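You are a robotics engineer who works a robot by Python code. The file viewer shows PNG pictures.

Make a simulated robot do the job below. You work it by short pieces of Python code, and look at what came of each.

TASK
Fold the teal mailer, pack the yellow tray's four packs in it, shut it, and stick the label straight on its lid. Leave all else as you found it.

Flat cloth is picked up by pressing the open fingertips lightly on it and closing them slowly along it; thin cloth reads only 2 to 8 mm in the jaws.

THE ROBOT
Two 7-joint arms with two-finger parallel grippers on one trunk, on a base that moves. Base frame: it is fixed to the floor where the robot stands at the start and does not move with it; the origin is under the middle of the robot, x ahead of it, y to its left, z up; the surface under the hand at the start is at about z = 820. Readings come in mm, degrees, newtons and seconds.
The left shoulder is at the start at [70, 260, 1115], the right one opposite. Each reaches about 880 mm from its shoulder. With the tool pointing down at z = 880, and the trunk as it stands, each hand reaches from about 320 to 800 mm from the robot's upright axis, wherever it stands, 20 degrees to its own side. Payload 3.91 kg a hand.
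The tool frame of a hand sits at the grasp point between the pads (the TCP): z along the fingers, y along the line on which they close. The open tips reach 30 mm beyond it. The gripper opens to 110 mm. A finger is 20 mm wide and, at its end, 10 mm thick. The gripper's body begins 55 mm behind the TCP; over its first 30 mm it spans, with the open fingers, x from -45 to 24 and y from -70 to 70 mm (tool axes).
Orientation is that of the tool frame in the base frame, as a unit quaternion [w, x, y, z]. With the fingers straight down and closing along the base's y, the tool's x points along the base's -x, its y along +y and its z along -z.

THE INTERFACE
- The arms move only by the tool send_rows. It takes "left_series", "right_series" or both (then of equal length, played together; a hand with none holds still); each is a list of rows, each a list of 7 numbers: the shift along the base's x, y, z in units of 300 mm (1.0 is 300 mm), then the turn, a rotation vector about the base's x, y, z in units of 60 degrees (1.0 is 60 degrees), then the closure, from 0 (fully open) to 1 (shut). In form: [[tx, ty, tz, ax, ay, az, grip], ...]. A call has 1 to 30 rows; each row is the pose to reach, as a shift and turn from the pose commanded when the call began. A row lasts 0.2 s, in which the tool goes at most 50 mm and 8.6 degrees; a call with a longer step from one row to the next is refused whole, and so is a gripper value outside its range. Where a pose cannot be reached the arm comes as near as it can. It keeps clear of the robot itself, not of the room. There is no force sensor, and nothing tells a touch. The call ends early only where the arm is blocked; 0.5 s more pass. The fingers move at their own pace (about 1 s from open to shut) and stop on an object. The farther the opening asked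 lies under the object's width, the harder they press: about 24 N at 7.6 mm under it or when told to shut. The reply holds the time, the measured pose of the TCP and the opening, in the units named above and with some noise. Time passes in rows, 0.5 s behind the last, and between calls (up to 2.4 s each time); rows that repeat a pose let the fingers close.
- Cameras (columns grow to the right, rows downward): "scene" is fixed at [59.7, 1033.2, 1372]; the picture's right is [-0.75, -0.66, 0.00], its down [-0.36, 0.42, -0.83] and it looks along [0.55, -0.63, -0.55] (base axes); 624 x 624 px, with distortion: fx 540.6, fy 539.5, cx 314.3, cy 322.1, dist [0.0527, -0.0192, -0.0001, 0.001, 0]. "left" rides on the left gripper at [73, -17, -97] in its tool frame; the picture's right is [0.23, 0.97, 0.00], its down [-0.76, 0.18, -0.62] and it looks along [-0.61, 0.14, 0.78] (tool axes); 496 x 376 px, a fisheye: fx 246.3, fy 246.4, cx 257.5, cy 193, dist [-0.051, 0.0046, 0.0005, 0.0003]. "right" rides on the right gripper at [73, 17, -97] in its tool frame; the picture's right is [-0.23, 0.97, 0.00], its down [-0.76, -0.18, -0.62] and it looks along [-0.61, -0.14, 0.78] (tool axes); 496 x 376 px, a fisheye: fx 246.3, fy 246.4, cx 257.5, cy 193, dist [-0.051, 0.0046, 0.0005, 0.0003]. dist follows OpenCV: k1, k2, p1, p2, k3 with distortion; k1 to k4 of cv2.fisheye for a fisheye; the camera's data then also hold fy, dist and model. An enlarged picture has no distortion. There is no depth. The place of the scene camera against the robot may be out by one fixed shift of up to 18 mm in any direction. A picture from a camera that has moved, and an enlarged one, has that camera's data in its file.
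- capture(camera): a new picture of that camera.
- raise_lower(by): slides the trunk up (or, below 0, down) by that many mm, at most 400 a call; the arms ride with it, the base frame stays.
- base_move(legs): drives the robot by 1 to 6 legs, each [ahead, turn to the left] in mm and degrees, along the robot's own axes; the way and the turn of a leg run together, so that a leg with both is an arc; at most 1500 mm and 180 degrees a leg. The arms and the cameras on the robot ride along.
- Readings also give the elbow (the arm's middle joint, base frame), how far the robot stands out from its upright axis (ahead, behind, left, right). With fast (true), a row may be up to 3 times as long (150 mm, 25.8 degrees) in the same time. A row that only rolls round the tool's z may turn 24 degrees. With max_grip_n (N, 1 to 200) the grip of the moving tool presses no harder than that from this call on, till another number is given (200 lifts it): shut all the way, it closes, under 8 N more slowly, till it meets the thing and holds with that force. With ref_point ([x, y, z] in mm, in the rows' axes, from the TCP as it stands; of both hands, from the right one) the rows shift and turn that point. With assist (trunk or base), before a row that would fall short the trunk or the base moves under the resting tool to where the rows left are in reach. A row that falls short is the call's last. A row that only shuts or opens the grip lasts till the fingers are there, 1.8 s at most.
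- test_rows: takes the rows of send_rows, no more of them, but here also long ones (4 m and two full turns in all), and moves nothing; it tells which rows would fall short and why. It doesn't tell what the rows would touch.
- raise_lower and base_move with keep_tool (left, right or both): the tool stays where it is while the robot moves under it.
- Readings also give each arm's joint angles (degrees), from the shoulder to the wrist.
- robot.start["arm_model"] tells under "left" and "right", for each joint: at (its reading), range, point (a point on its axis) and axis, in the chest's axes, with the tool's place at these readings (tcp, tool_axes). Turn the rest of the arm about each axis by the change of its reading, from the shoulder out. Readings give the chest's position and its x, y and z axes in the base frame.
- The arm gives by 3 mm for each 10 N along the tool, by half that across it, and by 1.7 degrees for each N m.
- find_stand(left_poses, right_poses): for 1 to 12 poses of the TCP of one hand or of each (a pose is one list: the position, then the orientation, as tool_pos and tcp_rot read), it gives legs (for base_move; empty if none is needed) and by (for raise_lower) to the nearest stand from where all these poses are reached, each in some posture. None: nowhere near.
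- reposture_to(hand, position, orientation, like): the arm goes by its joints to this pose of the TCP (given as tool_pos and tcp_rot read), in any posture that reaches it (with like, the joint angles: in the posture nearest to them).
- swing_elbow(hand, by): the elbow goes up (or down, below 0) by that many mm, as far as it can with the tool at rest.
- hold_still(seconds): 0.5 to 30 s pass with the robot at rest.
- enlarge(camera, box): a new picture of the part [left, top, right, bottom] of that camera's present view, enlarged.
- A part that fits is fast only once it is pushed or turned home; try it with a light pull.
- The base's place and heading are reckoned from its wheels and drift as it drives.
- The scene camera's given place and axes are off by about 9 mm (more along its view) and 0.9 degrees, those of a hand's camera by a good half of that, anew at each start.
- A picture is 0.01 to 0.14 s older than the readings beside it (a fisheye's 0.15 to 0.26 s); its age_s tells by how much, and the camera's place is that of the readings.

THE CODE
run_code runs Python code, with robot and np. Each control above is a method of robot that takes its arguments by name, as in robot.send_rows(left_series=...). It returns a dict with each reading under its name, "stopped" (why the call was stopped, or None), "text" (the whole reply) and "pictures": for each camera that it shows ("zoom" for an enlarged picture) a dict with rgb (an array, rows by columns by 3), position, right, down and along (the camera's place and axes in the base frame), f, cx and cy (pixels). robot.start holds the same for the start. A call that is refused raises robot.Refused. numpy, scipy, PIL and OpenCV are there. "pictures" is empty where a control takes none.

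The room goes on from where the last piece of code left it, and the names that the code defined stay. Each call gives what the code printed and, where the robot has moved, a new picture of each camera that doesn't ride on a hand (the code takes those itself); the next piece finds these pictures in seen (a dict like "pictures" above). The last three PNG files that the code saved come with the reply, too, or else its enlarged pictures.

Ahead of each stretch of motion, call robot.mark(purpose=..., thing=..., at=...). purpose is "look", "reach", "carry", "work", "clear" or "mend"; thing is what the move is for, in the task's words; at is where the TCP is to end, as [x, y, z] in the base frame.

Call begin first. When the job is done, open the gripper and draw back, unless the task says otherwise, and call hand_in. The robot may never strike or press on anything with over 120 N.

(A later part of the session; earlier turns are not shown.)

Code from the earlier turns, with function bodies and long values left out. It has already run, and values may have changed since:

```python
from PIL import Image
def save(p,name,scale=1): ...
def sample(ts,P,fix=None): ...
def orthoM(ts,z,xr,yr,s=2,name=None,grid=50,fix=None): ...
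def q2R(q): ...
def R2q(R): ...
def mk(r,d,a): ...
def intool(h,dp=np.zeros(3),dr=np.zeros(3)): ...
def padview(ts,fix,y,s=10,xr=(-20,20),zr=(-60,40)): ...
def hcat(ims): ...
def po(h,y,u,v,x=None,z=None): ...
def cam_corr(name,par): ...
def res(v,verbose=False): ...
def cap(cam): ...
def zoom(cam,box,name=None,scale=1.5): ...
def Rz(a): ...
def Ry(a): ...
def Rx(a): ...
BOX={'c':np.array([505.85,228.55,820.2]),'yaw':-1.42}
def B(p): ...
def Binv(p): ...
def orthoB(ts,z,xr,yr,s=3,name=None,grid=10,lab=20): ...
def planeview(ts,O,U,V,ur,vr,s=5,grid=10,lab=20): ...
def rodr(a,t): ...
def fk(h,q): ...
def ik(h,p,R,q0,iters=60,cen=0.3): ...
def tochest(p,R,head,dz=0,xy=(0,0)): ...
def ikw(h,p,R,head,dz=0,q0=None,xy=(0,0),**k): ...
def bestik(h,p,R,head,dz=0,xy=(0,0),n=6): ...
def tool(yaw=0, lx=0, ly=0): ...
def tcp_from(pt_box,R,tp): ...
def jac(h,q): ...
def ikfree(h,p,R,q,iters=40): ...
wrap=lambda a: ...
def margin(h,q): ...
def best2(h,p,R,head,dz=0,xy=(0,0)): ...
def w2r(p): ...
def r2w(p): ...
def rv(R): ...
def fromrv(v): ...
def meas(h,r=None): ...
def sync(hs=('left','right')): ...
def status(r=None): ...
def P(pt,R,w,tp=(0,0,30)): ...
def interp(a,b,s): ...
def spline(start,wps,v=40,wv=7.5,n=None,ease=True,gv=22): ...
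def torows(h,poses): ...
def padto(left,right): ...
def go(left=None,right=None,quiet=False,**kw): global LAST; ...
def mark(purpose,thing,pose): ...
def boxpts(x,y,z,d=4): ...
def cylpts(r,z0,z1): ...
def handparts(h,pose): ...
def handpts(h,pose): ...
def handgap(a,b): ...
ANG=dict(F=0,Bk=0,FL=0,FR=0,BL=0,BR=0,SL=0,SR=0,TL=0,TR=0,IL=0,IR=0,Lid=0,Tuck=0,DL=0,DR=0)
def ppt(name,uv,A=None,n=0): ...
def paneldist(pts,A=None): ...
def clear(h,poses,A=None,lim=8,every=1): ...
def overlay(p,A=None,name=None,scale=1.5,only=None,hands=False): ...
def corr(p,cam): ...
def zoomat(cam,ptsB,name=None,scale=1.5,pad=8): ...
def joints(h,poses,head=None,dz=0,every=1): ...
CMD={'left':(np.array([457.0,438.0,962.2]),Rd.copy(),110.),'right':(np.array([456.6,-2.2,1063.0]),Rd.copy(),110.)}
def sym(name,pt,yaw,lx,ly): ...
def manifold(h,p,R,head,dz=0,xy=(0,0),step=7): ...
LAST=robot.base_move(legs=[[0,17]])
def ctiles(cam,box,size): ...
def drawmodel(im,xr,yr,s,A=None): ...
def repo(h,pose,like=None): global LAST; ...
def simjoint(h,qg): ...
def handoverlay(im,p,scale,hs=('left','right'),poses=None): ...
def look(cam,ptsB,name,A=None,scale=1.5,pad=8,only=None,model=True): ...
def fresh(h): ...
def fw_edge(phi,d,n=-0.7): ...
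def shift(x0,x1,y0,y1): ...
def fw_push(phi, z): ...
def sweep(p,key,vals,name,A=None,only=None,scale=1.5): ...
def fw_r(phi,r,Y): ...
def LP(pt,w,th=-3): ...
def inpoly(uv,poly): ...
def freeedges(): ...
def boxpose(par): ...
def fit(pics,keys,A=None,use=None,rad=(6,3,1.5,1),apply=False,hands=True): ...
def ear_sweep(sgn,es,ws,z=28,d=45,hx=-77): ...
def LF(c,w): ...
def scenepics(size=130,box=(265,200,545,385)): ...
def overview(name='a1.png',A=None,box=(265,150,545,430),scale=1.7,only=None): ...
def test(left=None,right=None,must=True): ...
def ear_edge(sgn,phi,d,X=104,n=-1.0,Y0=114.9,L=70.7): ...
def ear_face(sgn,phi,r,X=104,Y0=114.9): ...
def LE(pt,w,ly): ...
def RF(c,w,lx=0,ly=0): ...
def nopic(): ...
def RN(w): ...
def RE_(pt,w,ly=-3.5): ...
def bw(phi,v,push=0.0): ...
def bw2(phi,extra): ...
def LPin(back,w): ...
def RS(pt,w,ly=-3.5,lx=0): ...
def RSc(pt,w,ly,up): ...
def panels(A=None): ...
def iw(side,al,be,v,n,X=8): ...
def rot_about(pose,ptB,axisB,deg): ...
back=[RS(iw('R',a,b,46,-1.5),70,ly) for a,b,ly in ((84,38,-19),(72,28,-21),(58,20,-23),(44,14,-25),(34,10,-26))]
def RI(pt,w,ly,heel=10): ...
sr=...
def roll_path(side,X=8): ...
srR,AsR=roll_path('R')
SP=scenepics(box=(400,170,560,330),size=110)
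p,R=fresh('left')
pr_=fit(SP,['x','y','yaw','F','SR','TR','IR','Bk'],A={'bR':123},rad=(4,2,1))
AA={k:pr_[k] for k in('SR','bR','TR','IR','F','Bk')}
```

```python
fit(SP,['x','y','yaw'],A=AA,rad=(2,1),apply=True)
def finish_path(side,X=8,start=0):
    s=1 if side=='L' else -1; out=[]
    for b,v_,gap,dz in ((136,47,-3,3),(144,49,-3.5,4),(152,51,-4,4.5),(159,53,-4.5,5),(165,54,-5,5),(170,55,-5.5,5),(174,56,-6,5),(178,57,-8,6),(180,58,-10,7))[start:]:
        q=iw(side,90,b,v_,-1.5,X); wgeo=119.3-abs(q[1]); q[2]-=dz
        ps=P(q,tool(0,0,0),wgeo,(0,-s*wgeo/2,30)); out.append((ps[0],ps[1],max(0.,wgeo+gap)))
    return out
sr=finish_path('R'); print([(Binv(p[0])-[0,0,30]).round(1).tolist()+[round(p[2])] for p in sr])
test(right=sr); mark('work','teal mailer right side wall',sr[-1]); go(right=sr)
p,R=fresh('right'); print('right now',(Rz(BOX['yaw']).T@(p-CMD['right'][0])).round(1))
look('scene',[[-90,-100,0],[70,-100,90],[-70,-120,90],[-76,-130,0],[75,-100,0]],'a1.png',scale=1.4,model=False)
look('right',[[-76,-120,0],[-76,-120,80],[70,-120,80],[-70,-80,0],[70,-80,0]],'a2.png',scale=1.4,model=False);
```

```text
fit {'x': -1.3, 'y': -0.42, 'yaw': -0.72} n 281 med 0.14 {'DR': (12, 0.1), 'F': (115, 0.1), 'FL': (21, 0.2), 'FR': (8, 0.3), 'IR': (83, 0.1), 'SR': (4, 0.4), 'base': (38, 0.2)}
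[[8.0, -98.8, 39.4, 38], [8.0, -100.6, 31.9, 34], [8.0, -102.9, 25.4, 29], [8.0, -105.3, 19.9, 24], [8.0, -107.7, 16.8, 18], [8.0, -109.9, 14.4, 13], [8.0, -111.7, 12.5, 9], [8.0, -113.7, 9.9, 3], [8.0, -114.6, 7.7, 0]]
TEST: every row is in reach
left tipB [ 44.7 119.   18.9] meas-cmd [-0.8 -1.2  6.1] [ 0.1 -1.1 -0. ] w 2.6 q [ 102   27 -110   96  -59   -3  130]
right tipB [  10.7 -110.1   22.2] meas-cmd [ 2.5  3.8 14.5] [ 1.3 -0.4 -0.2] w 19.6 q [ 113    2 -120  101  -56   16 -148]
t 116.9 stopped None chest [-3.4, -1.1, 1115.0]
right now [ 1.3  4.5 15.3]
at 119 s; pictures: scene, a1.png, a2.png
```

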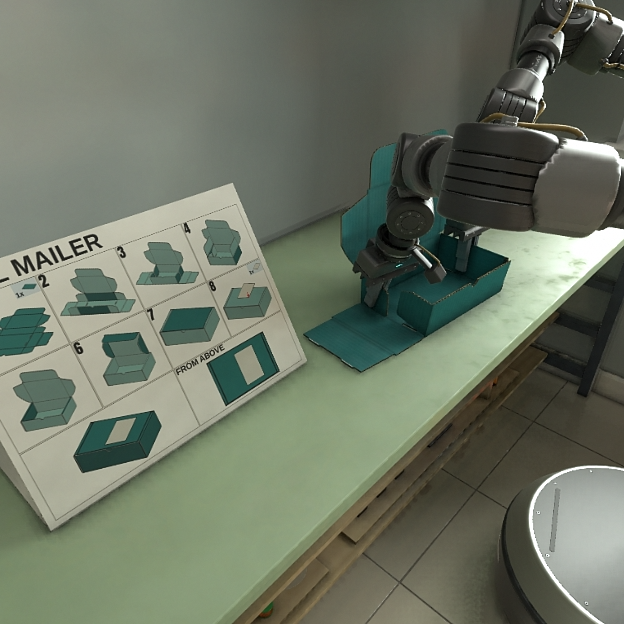

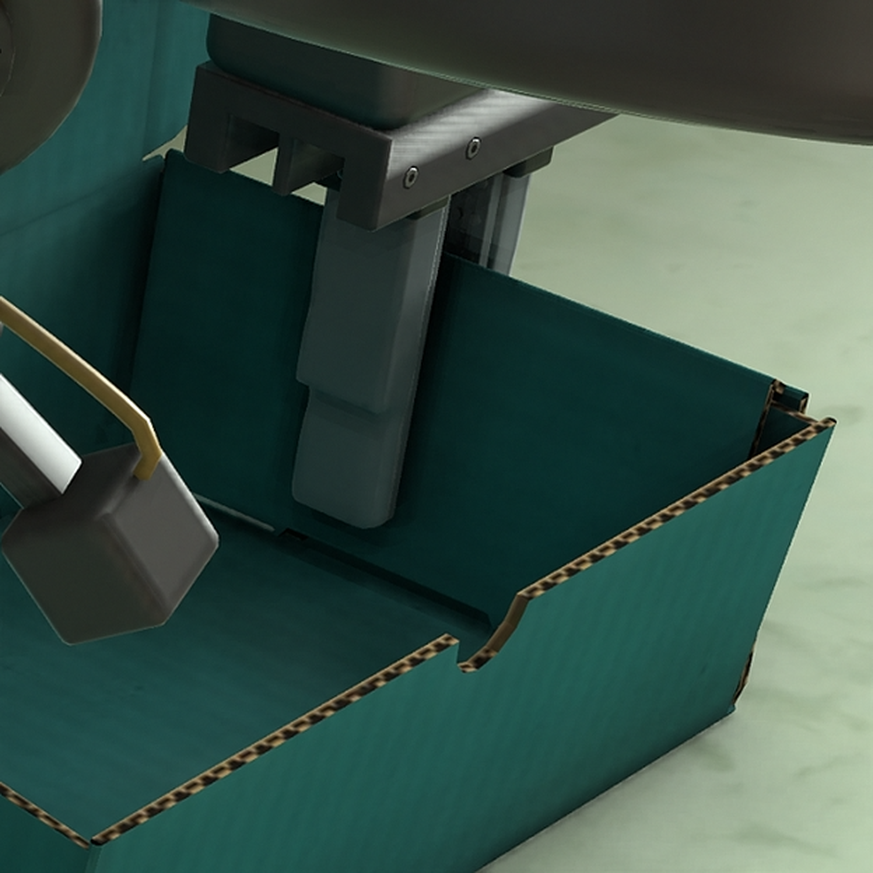

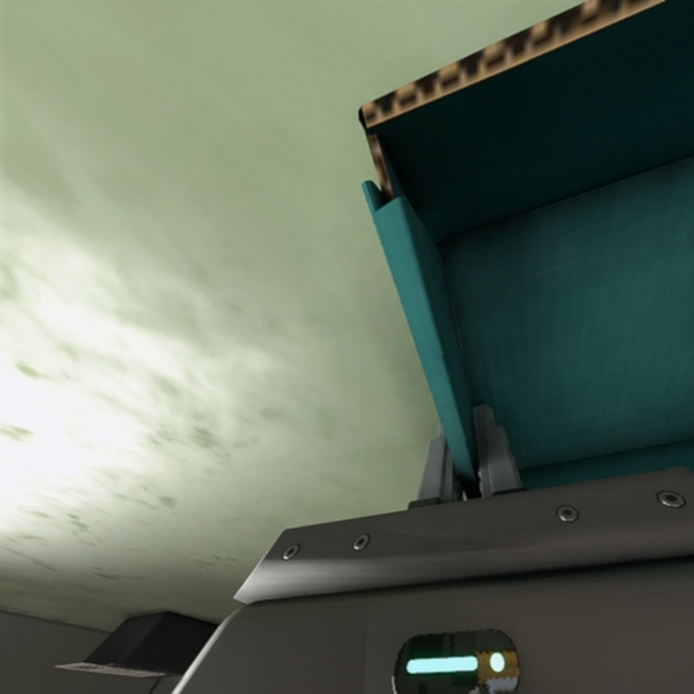

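```python
pc,Rc,_=CMD['right']
sr=[(pc+[0,0,d],Rc,0.) for d in (6,12,15.5,15.5,15.5)]
mark('work','teal mailer right side wall',sr[-1]); go(right=sr)
print(LAST['text'][:200])
look('scene',[[-90,-100,0],[70,-100,90],[-70,-120,90],[-76,-130,0],[75,-100,0]],'a1.png',scale=1.4,model=False);
```

```text
left tipB [ 44.8 118.6  19. ] meas-cmd [-0.3 -1.1  6.3] [-0.8 -0.4 -0.2] w 2.6 q [ 102   27 -110   96  -59   -2  129]
right tipB [   9.6 -114.6   23.1] meas-cmd [ 1.6  0.6 -0.1] [-1.  -0.1 -0.1] w 8.7 q [ 113    1 -121  101  -57   18 -148]
t 120.5 stopped None chest [-0.8, 0.4, 1114.6]
clock: 120.5
left_tool_pos: [526.8, 337.4, 867.6]
left_tcp_rot: [0.163, 0.11, 0.98, -0.029]
left_width: 2.6
left_joint angles: [101.8, 27.3, -109.9, 96.5, -58.9, -2.3, 129.3]
left_elbow: [273.1, 512.9
at 120 s; pictures: scene, a1.png
```

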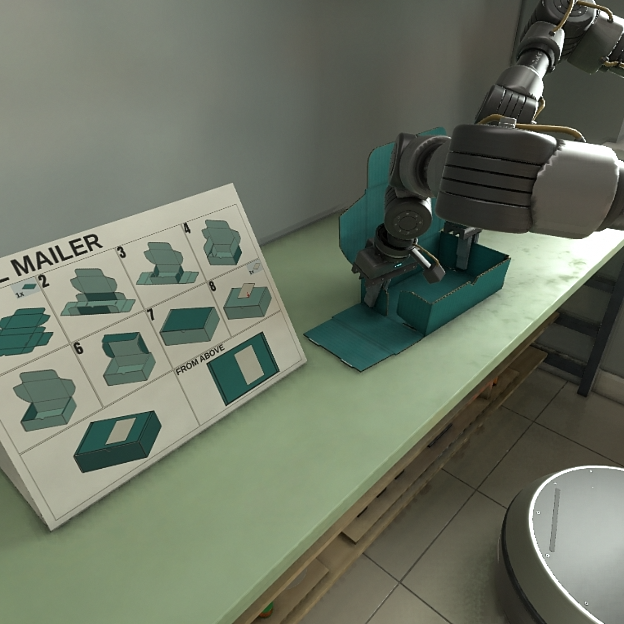

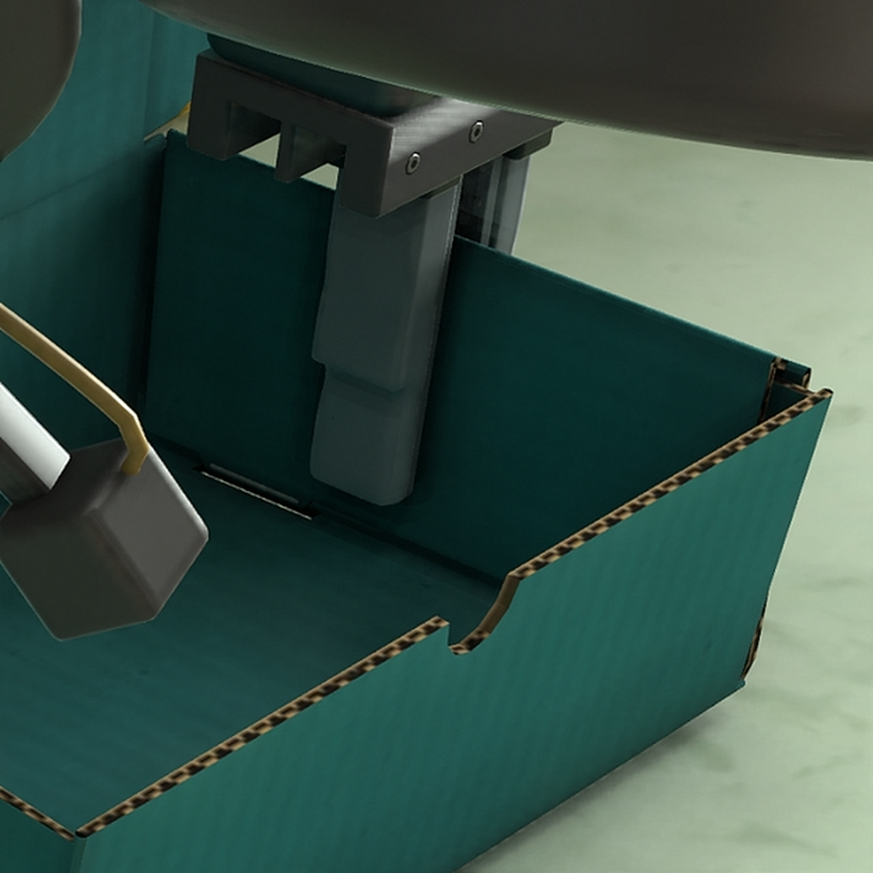

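```python
ANG.update(bR=180)
SP=scenepics(box=(280,110,560,400),size=160); pr_=fit(SP,['x','y','yaw','roll','pitch','z','Bk','F'],A={'F':82},rad=(8,4,2,1),use=['F','FL','IL','SL','base','Tuck','DL','DR','BL'])
hcat([Image.fromarray(zoomat('scene',pts,pad=6)['rgb']) for pts in ([[25,-110,0],[55,-110,12]],[[-85,-118,72],[-65,-108,80]])]).save('a1.png')
```

```text
fit {'x': 2.64, 'y': -4.47, 'yaw': -0.14, 'roll': -1.09, 'pitch': -0.02, 'z': 0.3, 'Bk': 88.22, 'F': 84.31} n 306 med 0.17 {'BL': (6, 0.6), 'DL': (36, 0.2), 'DR': (1, 0.3), 'F': (61, 0.1), 'FL': (42, 0.1), 'IL': (38, 0.5), 'SL': (40, 0.1), 'Tuck': (46, 0.1), 'base': (36, 0.3)}
at 120 s; pictures: a1.png
```

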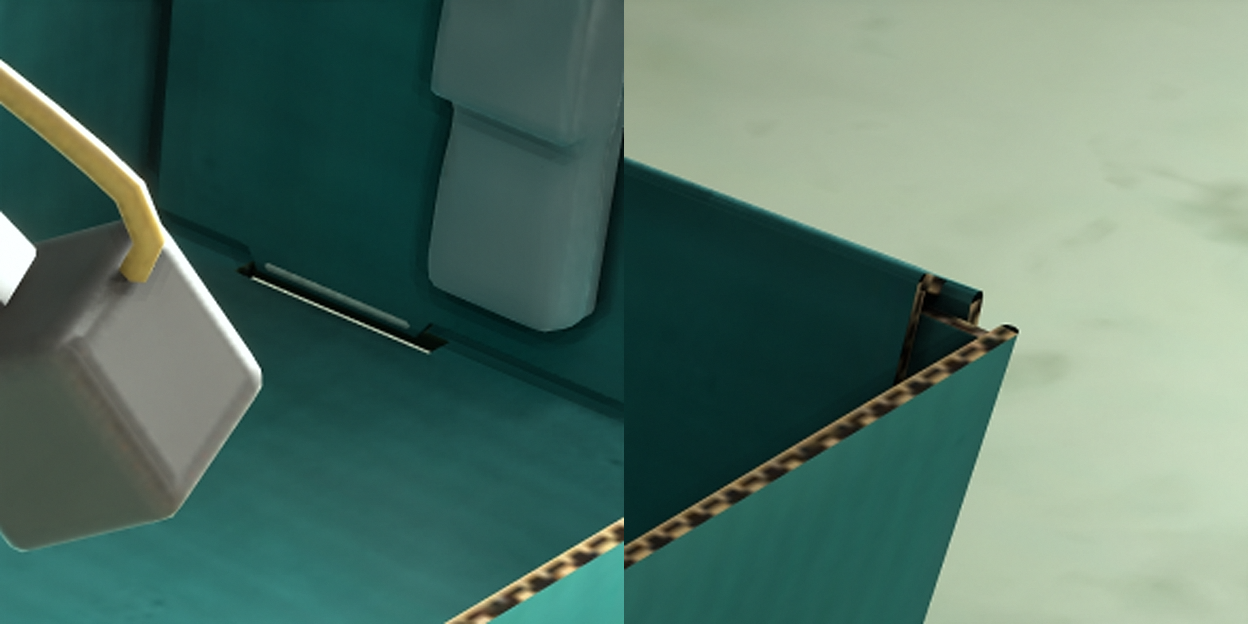

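```python
pc,Rc,_=CMD['right']
sr=[(pc+[0,0,-d],Rc,0.) for d in (6,12,17,21,24)]
mark('work','teal mailer right side wall',sr[-1]); go(right=sr)
hcat([Image.fromarray(zoomat('scene',pts,pad=6)['rgb']) for pts in ([[25,-110,0],[55,-110,12]],[[-85,-118,72],[-65,-108,80]])]).save('a1.png')
```

```text
left tipB [ 44.8 118.4  18.9] meas-cmd [-0.5 -1.8  6.1] [ 0.2 -0.7  0.1] w 2.6 q [ 102   27 -110   96  -59   -3  130]
right tipB [   8.1 -115.3   14.4] meas-cmd [-0.3 -0.6 15.2] [-0.1 -0.7 -0.2] w 8.9 q [ 112    1 -121  101  -57   16 -148]
t 121.7 stopped None chest [-2.5, -2.2, 1114.6]
at 122 s; pictures: scene, a1.png
```

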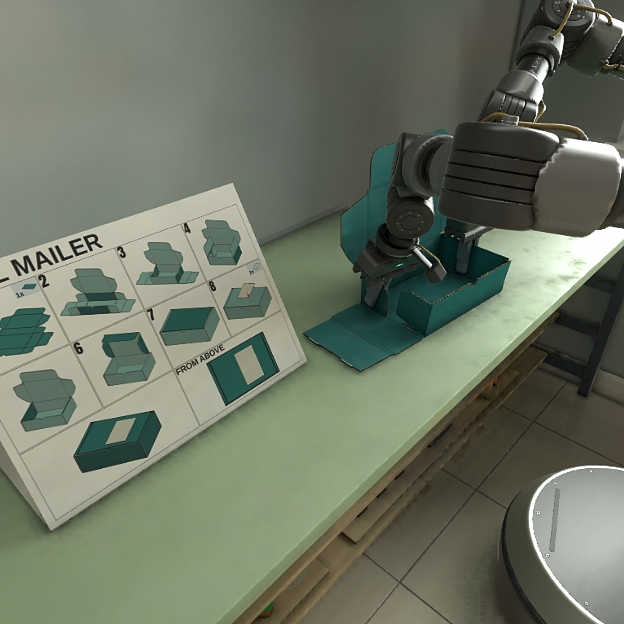

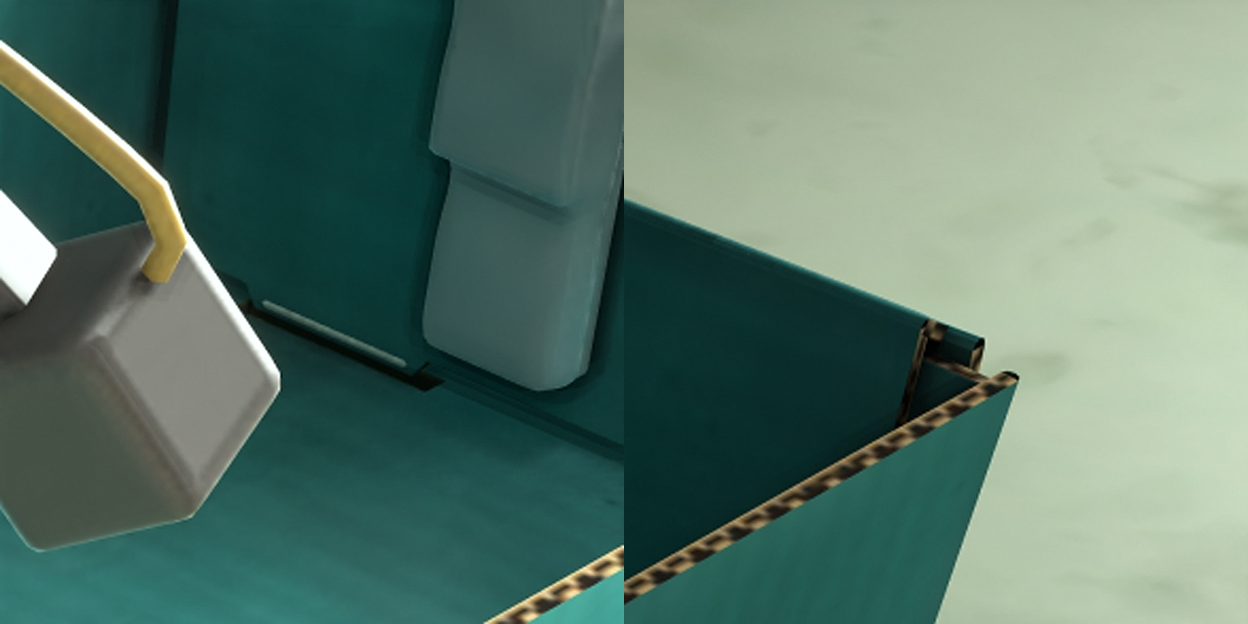

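```python
SP=scenepics(box=(280,110,560,400),size=160); pr_=fit(SP,['x','y','yaw','Bk','F'],A={'F':84},rad=(4,2,1),use=['F','FL','IL','SL','base','Tuck','DL','DR','BL'],apply=True)
zs=[zoomat('scene',pts,pad=6) for pts in ([[-20,-110,0],[75,-110,12]],[[-85,-118,72],[-25,-108,80]],[[25,-110,0],[55,-110,12]],[[-85,-118,72],[-65,-108,80]])]
Q=Rz(BOX['yaw'])
a=planeview(zs,B([0,-110,0]),-Q[:,0],[0,0,-1],(-70,10),(-14,6),12,grid=2,lab=4)
b=planeview(zs,B([-72.5,0,0]),-Q[:,1],[0,0,-1],(104,126),(-82,-62),22,grid=2,lab=2)
im=Image.new('RGB',(960,690)); im.paste(a,(0,0)); im.paste(b,(0,245)); im.point(lambda v:min(255,int(255*(v/255)**0.6))).save('a1.png')
```

```text
fit {'x': -1.06, 'y': -0.58, 'yaw': -0.6, 'Bk': 88.91, 'F': 84.29} n 303 med 0.15 {'BL': (6, 1.0), 'DL': (38, 0.2), 'DR': (1, 0.9), 'F': (57, 0.1), 'FL': (46, 0.1), 'IL': (42, 0.3), 'SL': (40, 0.1), 'Tuck': (39, 0.1), 'base': (34, 0.2)}
at 122 s; pictures: a1.png
```

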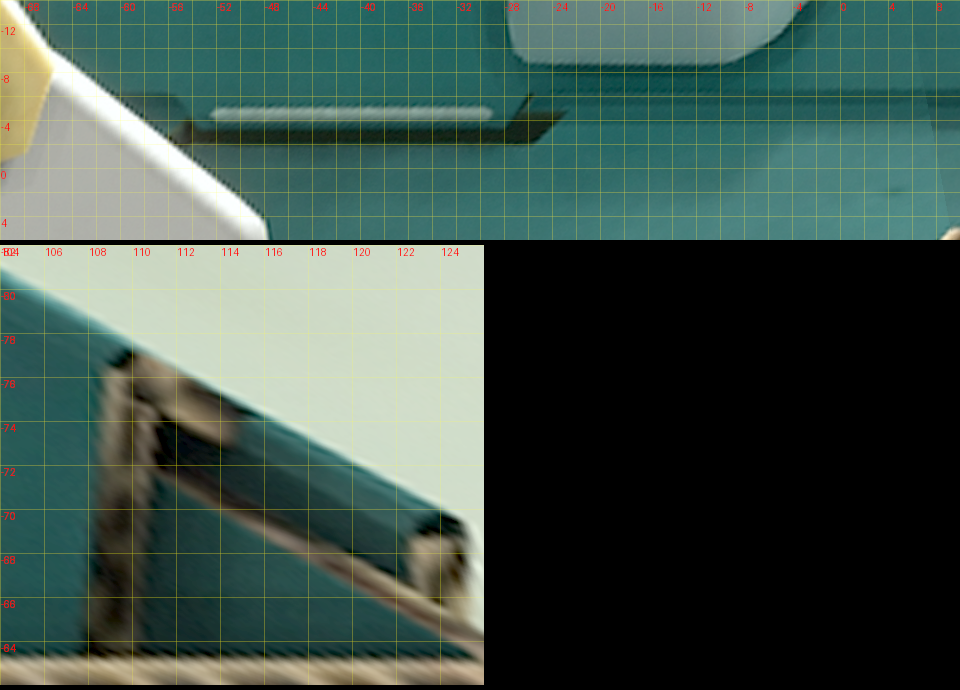

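```python
import inspect
status()
pl_=cap('left'); pr_=cap('right'); ps_=cap('scene')
Image.fromarray(pl_['rgb']).resize((992,752),Image.LANCZOS).save('a1.png')
Image.fromarray(pr_['rgb']).resize((992,752),Image.LANCZOS).save('a2.png')
z=zoomat('scene',[[-90,-130,0],[90,130,0],[90,-130,150],[-90,130,0]],'a3.png')
```

```text
left tipB [ 44.6 119.4  18.9] meas-cmd [-0.5 -1.8  6.1] [ 0.2 -0.7  0.1] w 2.6 q [ 102   27 -110   96  -59   -3  130]
right tipB [  10.4 -114.6   14.4] meas-cmd [-0.3 -0.6 15.2] [-0.1 -0.7 -0.2] w 8.9 q [ 112    1 -121  101  -57   16 -148]
t 121.7 stopped None chest [-2.5, -2.2, 1114.6]
at 122 s; pictures: a1.png, a2.png, a3.png
```

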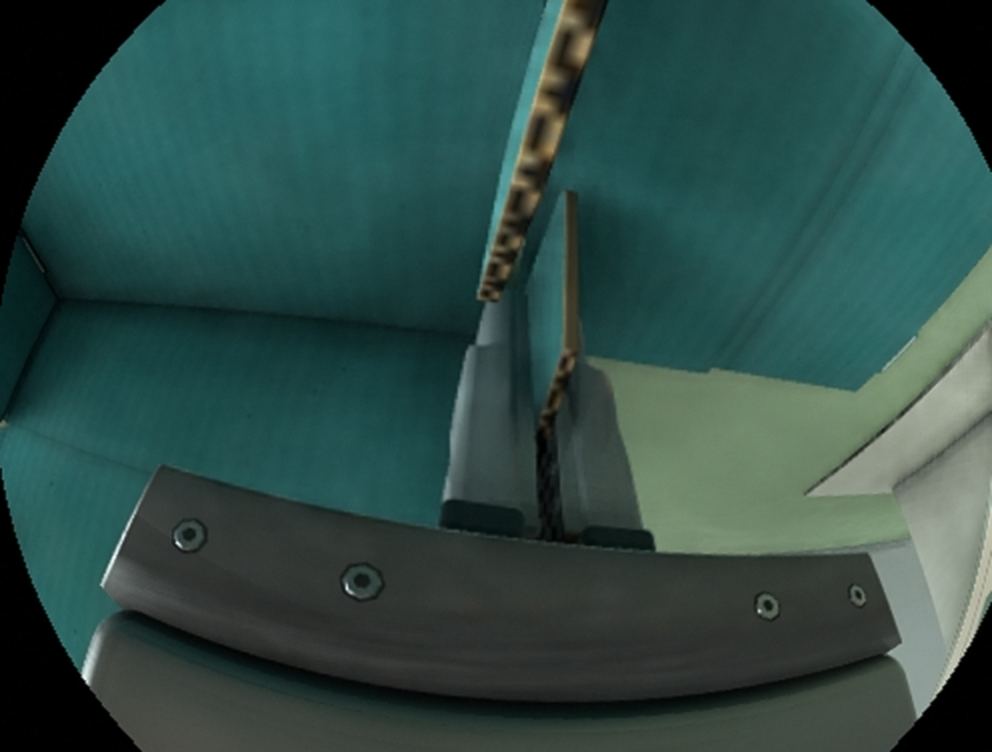

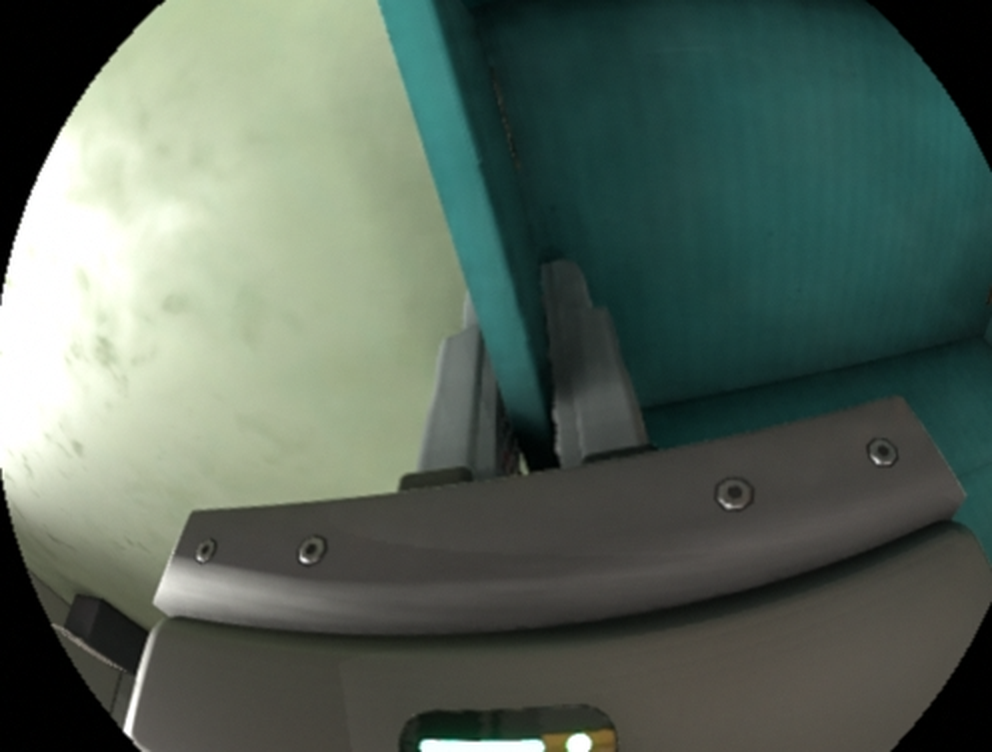

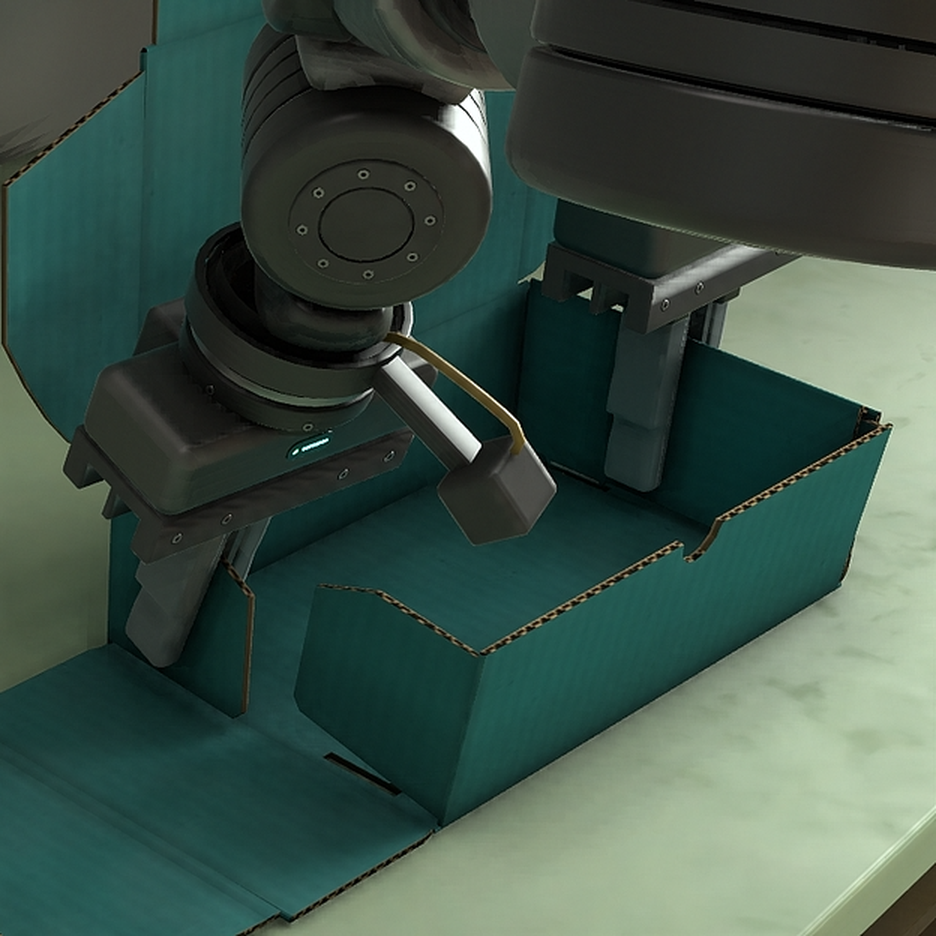

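```python
z=zoomat('scene',[[60,-110,0],[20,-110,0],[60,-110,20]],'a1.png',pad=12)
z=zoomat('scene',[[-75,-115,75],[-30,-115,70],[-75,-115,50]],'a2.png',pad=8)
z=zoomat('right',[[-60,-110,0],[-20,-110,0],[-60,-110,20]],'a3.png',pad=20)
```

```text
at 122 s; pictures: a1.png, a2.png, a3.png
```

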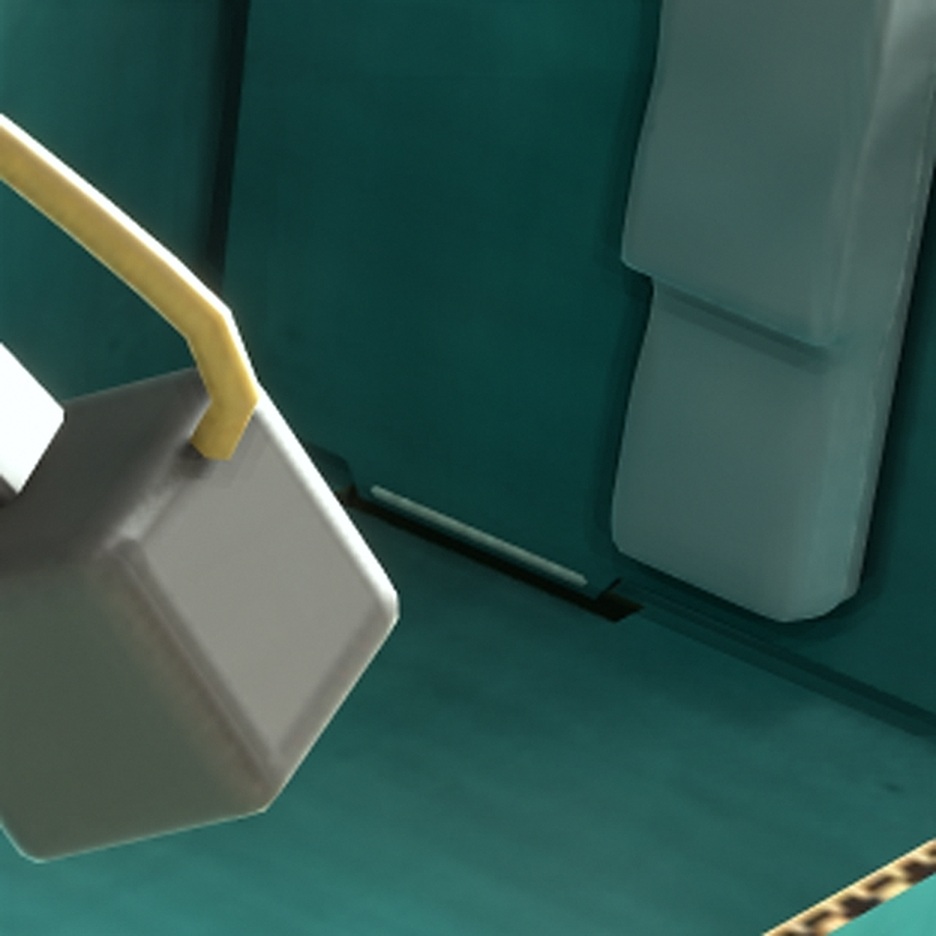

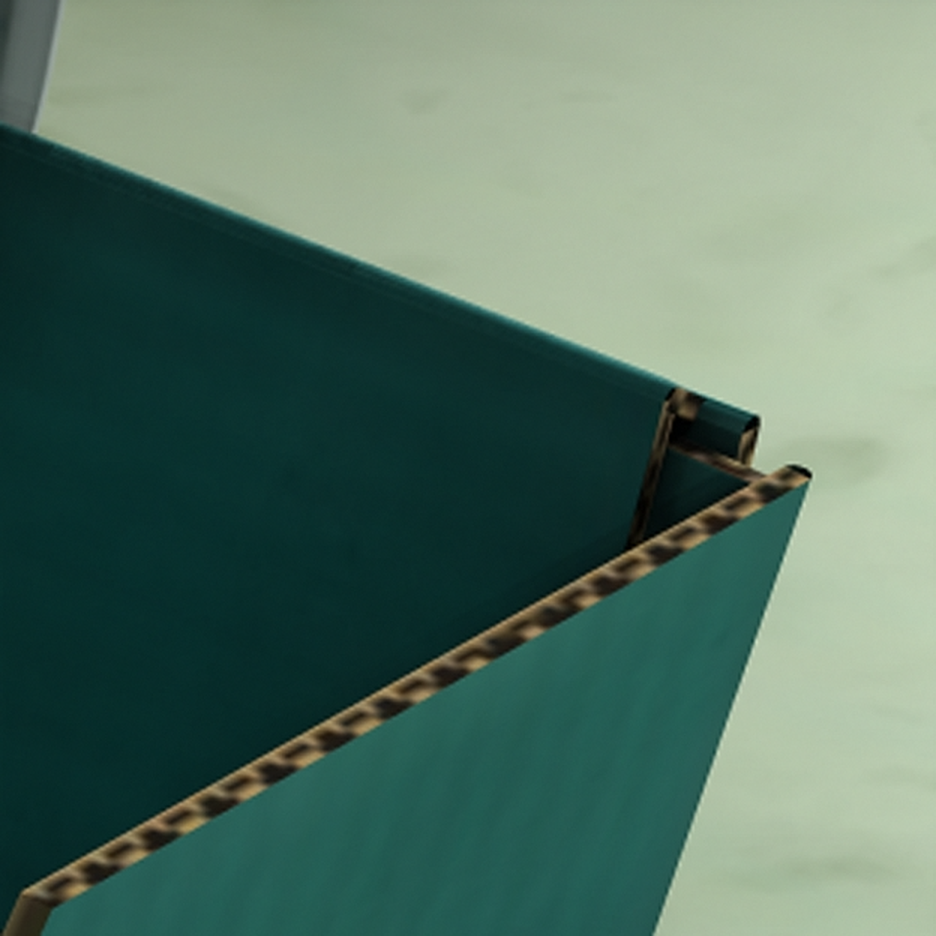

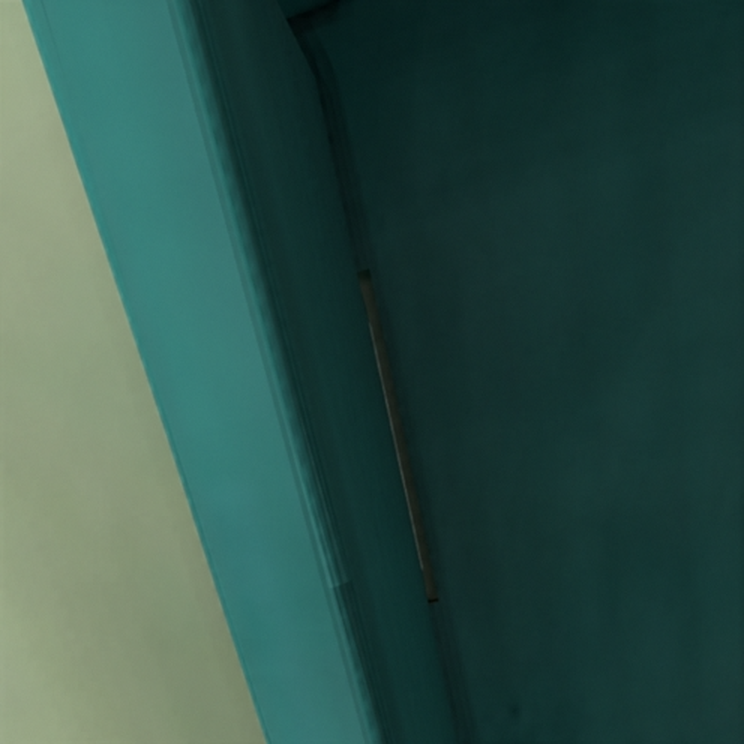

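```python
def press_path(side,start_tip,th=34,Xt=16,press=14,Y=None):
    s=1 if side=='L' else -1; Y=start_tip[1] if Y is None else Y; out=[]
    for f in (0.12,0.33,0.55,0.77,0.93,1.0):
        t=th*f; z=start_tip[2]+(20.5-start_tip[2])*f**1.5
        out.append(P([start_tip[0]+(Xt-start_tip[0])*f,Y,z],tool(0,-t,0),0))
    e=out[-1]; edge=Binv(e[0]+e[1]@[24,0,-55]); print('edge at end of the turn',edge.round(1))
    D=edge[2]-74+press
    for f in (0.3,0.65,1,1): out.append((e[0]+Rz(BOX['yaw'])@[3.0*f,0,-D*f],e[1],0.))
    return out
pp=press_path('R',[10,-114.3,12.5])
for p in pp: print(Binv(p[0]+p[1]@[0,0,30]).round(1),Binv(p[0]+p[1]@[24,0,-55]).round(1))
act=pp[:6]+[(pp[5][0]+[0,0,-4],pp[5][1],9)]
clear('right',[(a,b,9) for a,b,c in act],lim=16)
print(handgap(meas('left'),pp[-1]))
test(right=pp); joints('right',[pp[0],pp[5]]); nopic()
```

```text
edge at end of the turn [ -51.4 -114.3   77.5]
[  10.7 -114.3   12.8] [ -19.3 -114.3   95.9]
[  12.  -114.3   14. ] [ -28.1 -114.3   92.7]
[  13.3 -114.3   15.8] [ -36.7 -114.3   88.6]
[  14.6 -114.3   17.9] [ -44.4 -114.3   83.6]
[  15.6 -114.3   19.7] [ -49.4 -114.3   79.5]
[  16.  -114.3   20.5] [ -51.4 -114.3   77.5]
[  16.9 -114.3   15.2] [ -50.5 -114.3   72.3]
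[  18.  -114.3    9.1] [ -49.5 -114.3   66.1]
[  19.  -114.3    3. ] [ -48.4 -114.3   60. ]
[  19.  -114.3    3. ] [ -48.4 -114.3   60. ]
right near: {('f+', 'base'): (7.9, 6), ('f+', 'FR'): (3.6, 6), ('f+', 'BR'): (3.6, 6), ('f+', 'SR'): (6.7, 6), ('f+', 'TR'): (1.7, 6), ('f+', 'IR'): (0.2, 6), ('f+', 'table'): (10.9, 6), ('f-', 'base'): (7.9, 6), ('f-', 'FR'): (2.4, 2), ('f-', 'BR'): (2.4, 0), ('f-', 'SR'): (-0.7, 0), ('f-', 'TR'): (0.8, 0), ('f-', 'IR'): (5.8, 0), ('f-', 'table'): (10.9, 6), ('body', 'SR'): (0.8, 6), ('body', 'TR'): (-0.7, 6), ('body', 'IR'): (0.8, 6), ('body', 'FR'): (2.4, 6)}
122.59632549828942
TEST: every row is in reach
right 0 margin 24 [ 112.    1. -120.  104.  -59.   12. -144.] [ 478. -100. 1243.]
right 1 margin 7 [ 114.  -16. -122.  113.  -76.  -10. -119.] [ 425.   -7. 1243.]
at 122 s; pictures: scene, none.png
```

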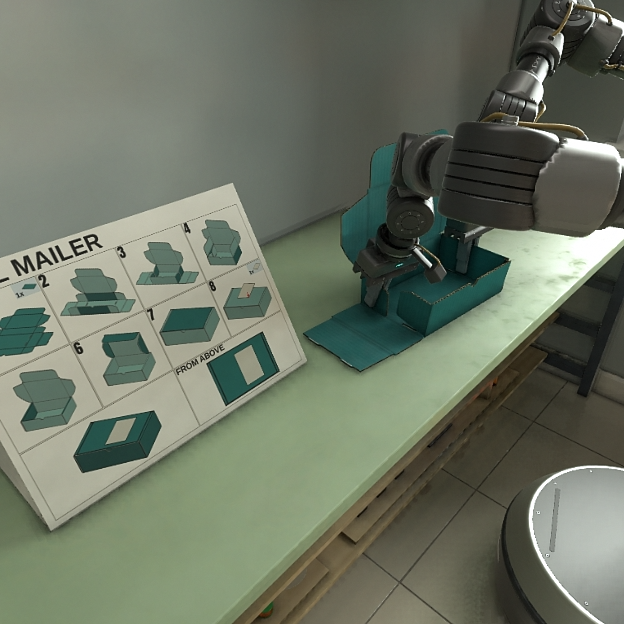

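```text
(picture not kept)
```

```python
def press_path(side,start_tip,th=32,Xt=22,press=14,Y=None):
    Y=start_tip[1] if Y is None else Y; out=[]; zt=77.8-(85*np.cos(np.radians(th))-24*np.sin(np.radians(th)))
    for f in (0.12,0.33,0.55,0.77,0.93,1.0):
        t=th*f; z=start_tip[2]+(zt-start_tip[2])*f**1.5
        out.append(P([start_tip[0]+(Xt-start_tip[0])*f,Y,z],tool(0,-t,0),0))
    e=out[-1]; edge=Binv(e[0]+e[1]@[24,0,-55]); print('edge at end of the turn',edge.round(1))
    D=edge[2]-74+press
    for f in (0.3,0.65,1,1): out.append((e[0]+Rz(BOX['yaw'])@[3.0*f,0,-D*f],e[1],0.))
    return out
pp=press_path('R',[10,-114.3,11.5])
act=pp[:6]+[(pp[5][0]+[0,0,-4],pp[5][1],9)]
import io,contextlib
buf=io.StringIO()
with contextlib.redirect_stdout(buf): clear('right',[(a,b,9) for a,b,c in act],lim=25)
import re; print(re.findall(r"\('cam', '\w+'\): \([^)]*\)",buf.getvalue()))
assert not re.findall(r"\('cam', '\w+'\): \((-|[0-7]\.)",buf.getvalue())
test(right=pp)
mark('work','right side wall of the mailer: press its top down to lock the tabs',pp[-1])
go(right=pp,max_grip_n=12)
z=zoomat('scene',[[60,-110,0],[20,-110,0],[60,-110,20]],'a1.png',pad=12)
z=zoomat('scene',[[-90,-130,0],[90,130,0],[90,-130,150],[-90,130,0]],'a2.png')
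pr_=cap('right'); Image.fromarray(pr_['rgb']).resize((992,752),Image.LANCZOS).save('a3.png')
p,R,w=meas('right'); print(Binv(p+R@[24,0,-55]))
```

```text
edge at end of the turn [ -43.4 -114.3   77.8]
["('cam', 'F'): (19.7, 6)"]
TEST: every row is in reach
left tipB [ 45.  120.4  18.7] meas-cmd [-0.2 -0.9  5.9] [ 0.2 -1.   0.3] w 2.6 q [ 102   27 -110   96  -59   -3  130]
right tipB [  23.8 -114.6   14. ] meas-cmd [-1.2 -0.6 13.4] [0.3 0.  0.4] w 9.5 q [ 114  -14 -124  112  -71   -9 -123]
t 123.9 stopped None chest [-2.8, -1.7, 1114.3]
[ -41.55 -115.35   73.47]
at 125 s; pictures: scene, a1.png, a2.png, a3.png
```

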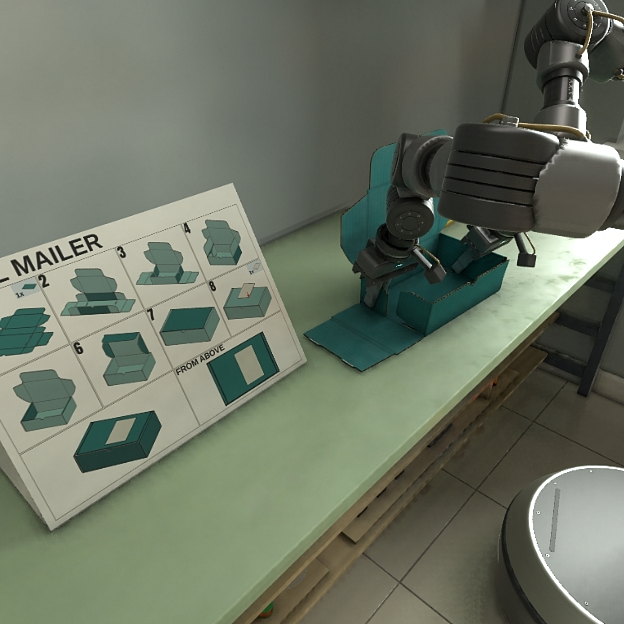

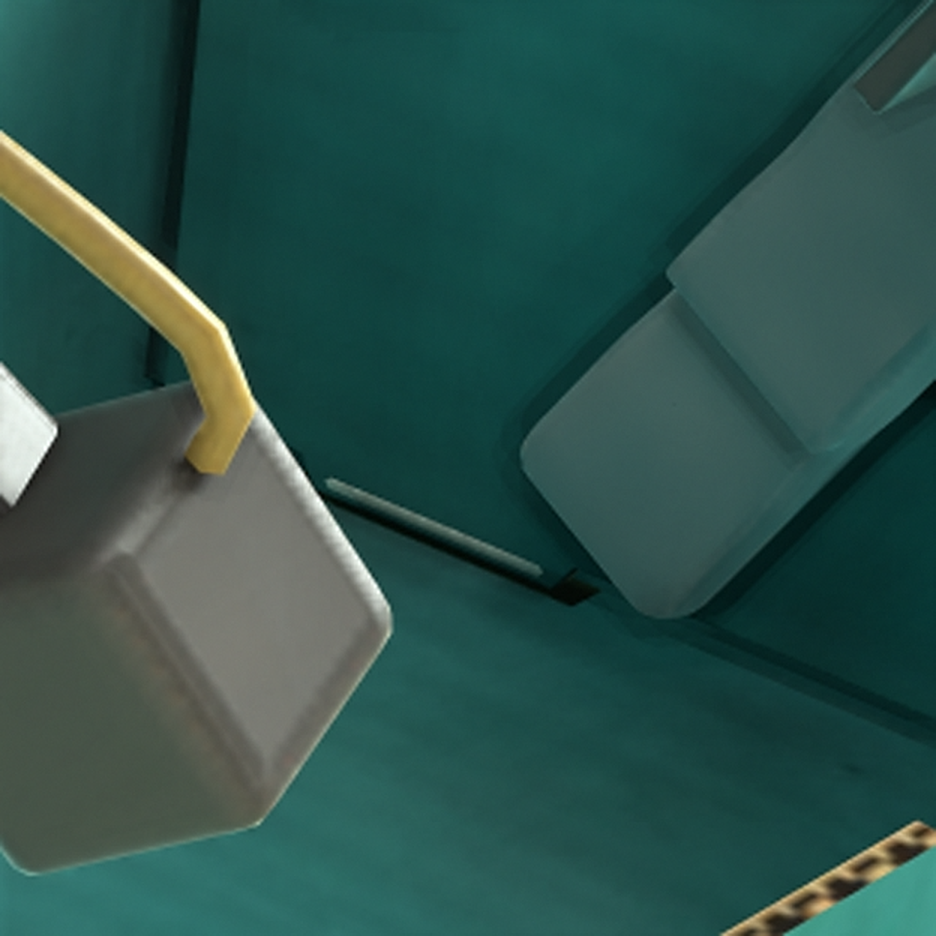

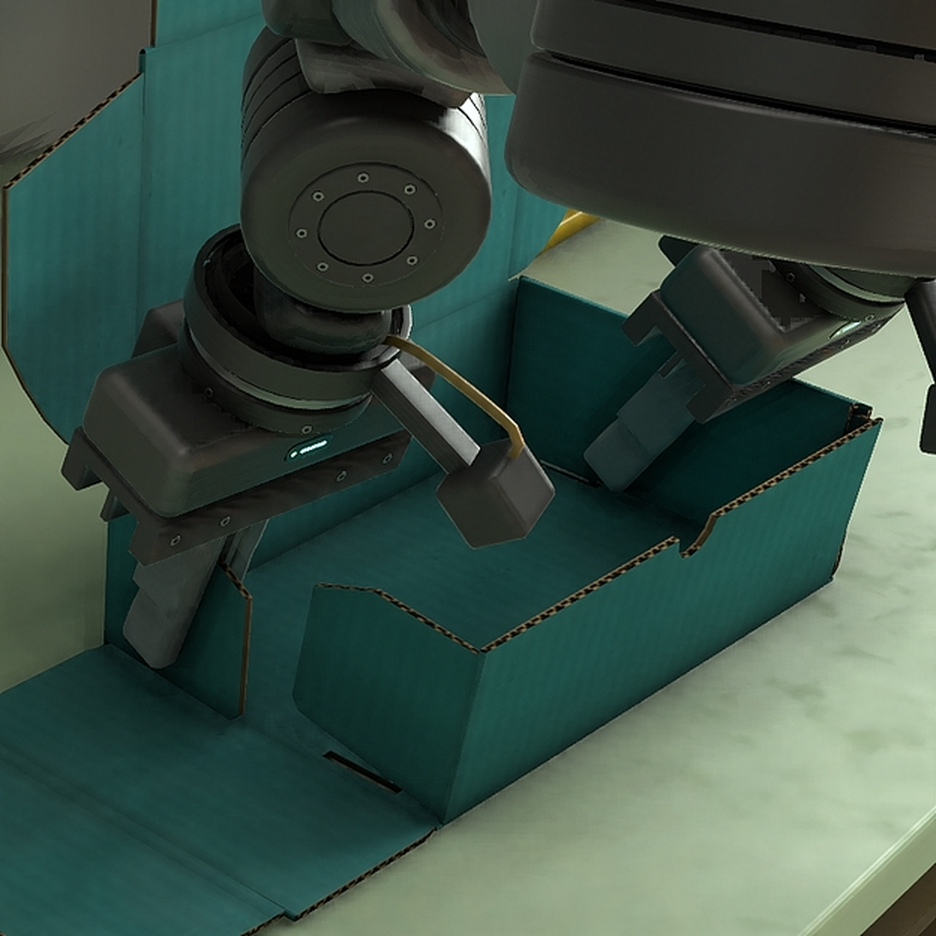

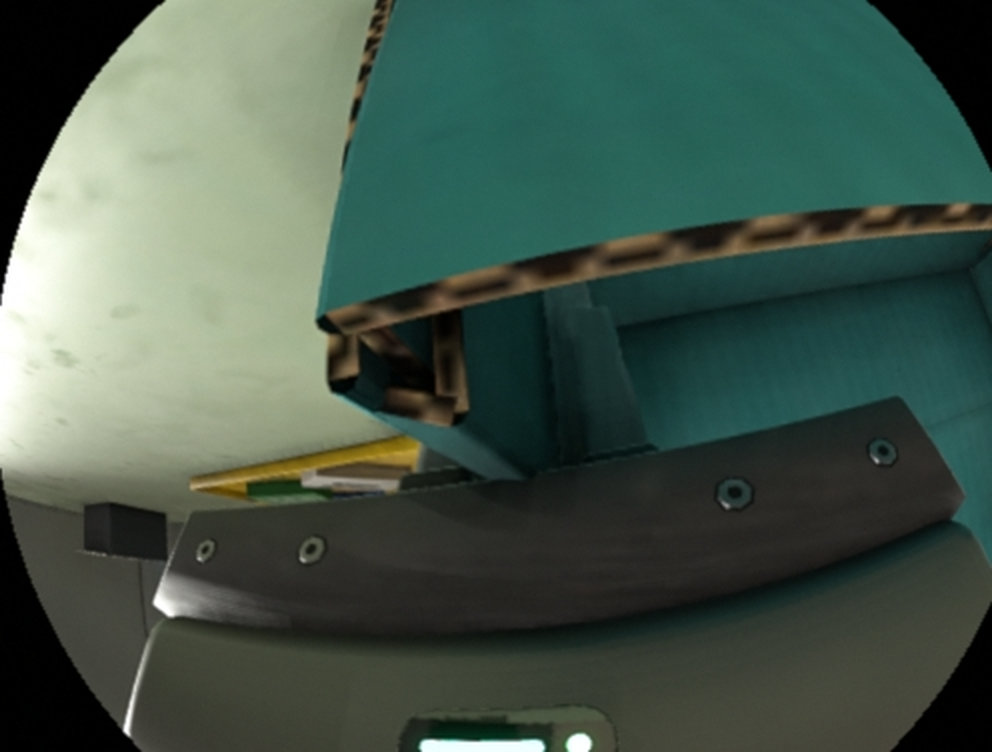

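```python
pics=scenepics()+[cap('left'),cap('right')]
par=fit(pics,['x','y','yaw','F','Bk','Lid','FL','BL'],apply=True)
status()
zr=zoom('right',[140,130,270,260])
Q=Rz(BOX['yaw'])
im1=planeview([zr],B([-72.5,0,0]),Q@[0,1,0],Q@[0,0,-1],(-126,-100),(-86,-58),s=30,grid=1,lab=2)
im1.save('a1.png')
zs=zoomat('scene',[[56,-110,0],[24,-110,0],[56,-110,10]],pad=3)
im2=planeview([zs],B([0,-110.5,0]),Q@[-1,0,0],Q@[0,0,-1],(-62,-12),(-16,4),s=20,grid=1,lab=2); im2.save('a2.png')
save(zs,'a3.png',1.5)
```

```text
fit {'x': 2.88, 'y': 0.48, 'yaw': 1.16, 'F': 84.16, 'Bk': 89.22, 'Lid': -0.61, 'FL': 96.23, 'BL': 83.86} n 578 med 0.16 {'BL': (63, 0.1), 'DL': (29, 0.2), 'DR': (16, 0.1), 'F': (188, 0.2), 'FL': (48, 0.2), 'FR': (3, 0.2), 'IL': (87, 0.6), 'IR': (23, 0.1), 'SL': (52, 0.1), 'SR': (22, 0.2), 'base': (47, 0.1)}
left tipB [ 44.5 119.   18.7] meas-cmd [-0.3 -0.9  5.9] [ 0.2 -1.   0.3] w 2.6 q [ 102   27 -110   96  -59   -3  130]
right tipB [  18.6 -115.5   14. ] meas-cmd [-1.2 -0.5 13.4] [0.3 0.  0.4] w 9.5 q [ 114  -14 -124  112  -71   -9 -123]
t 123.9 stopped None chest [-2.8, -1.7, 1114.3]
at 125 s; pictures: a1.png, a2.png, a3.png
```

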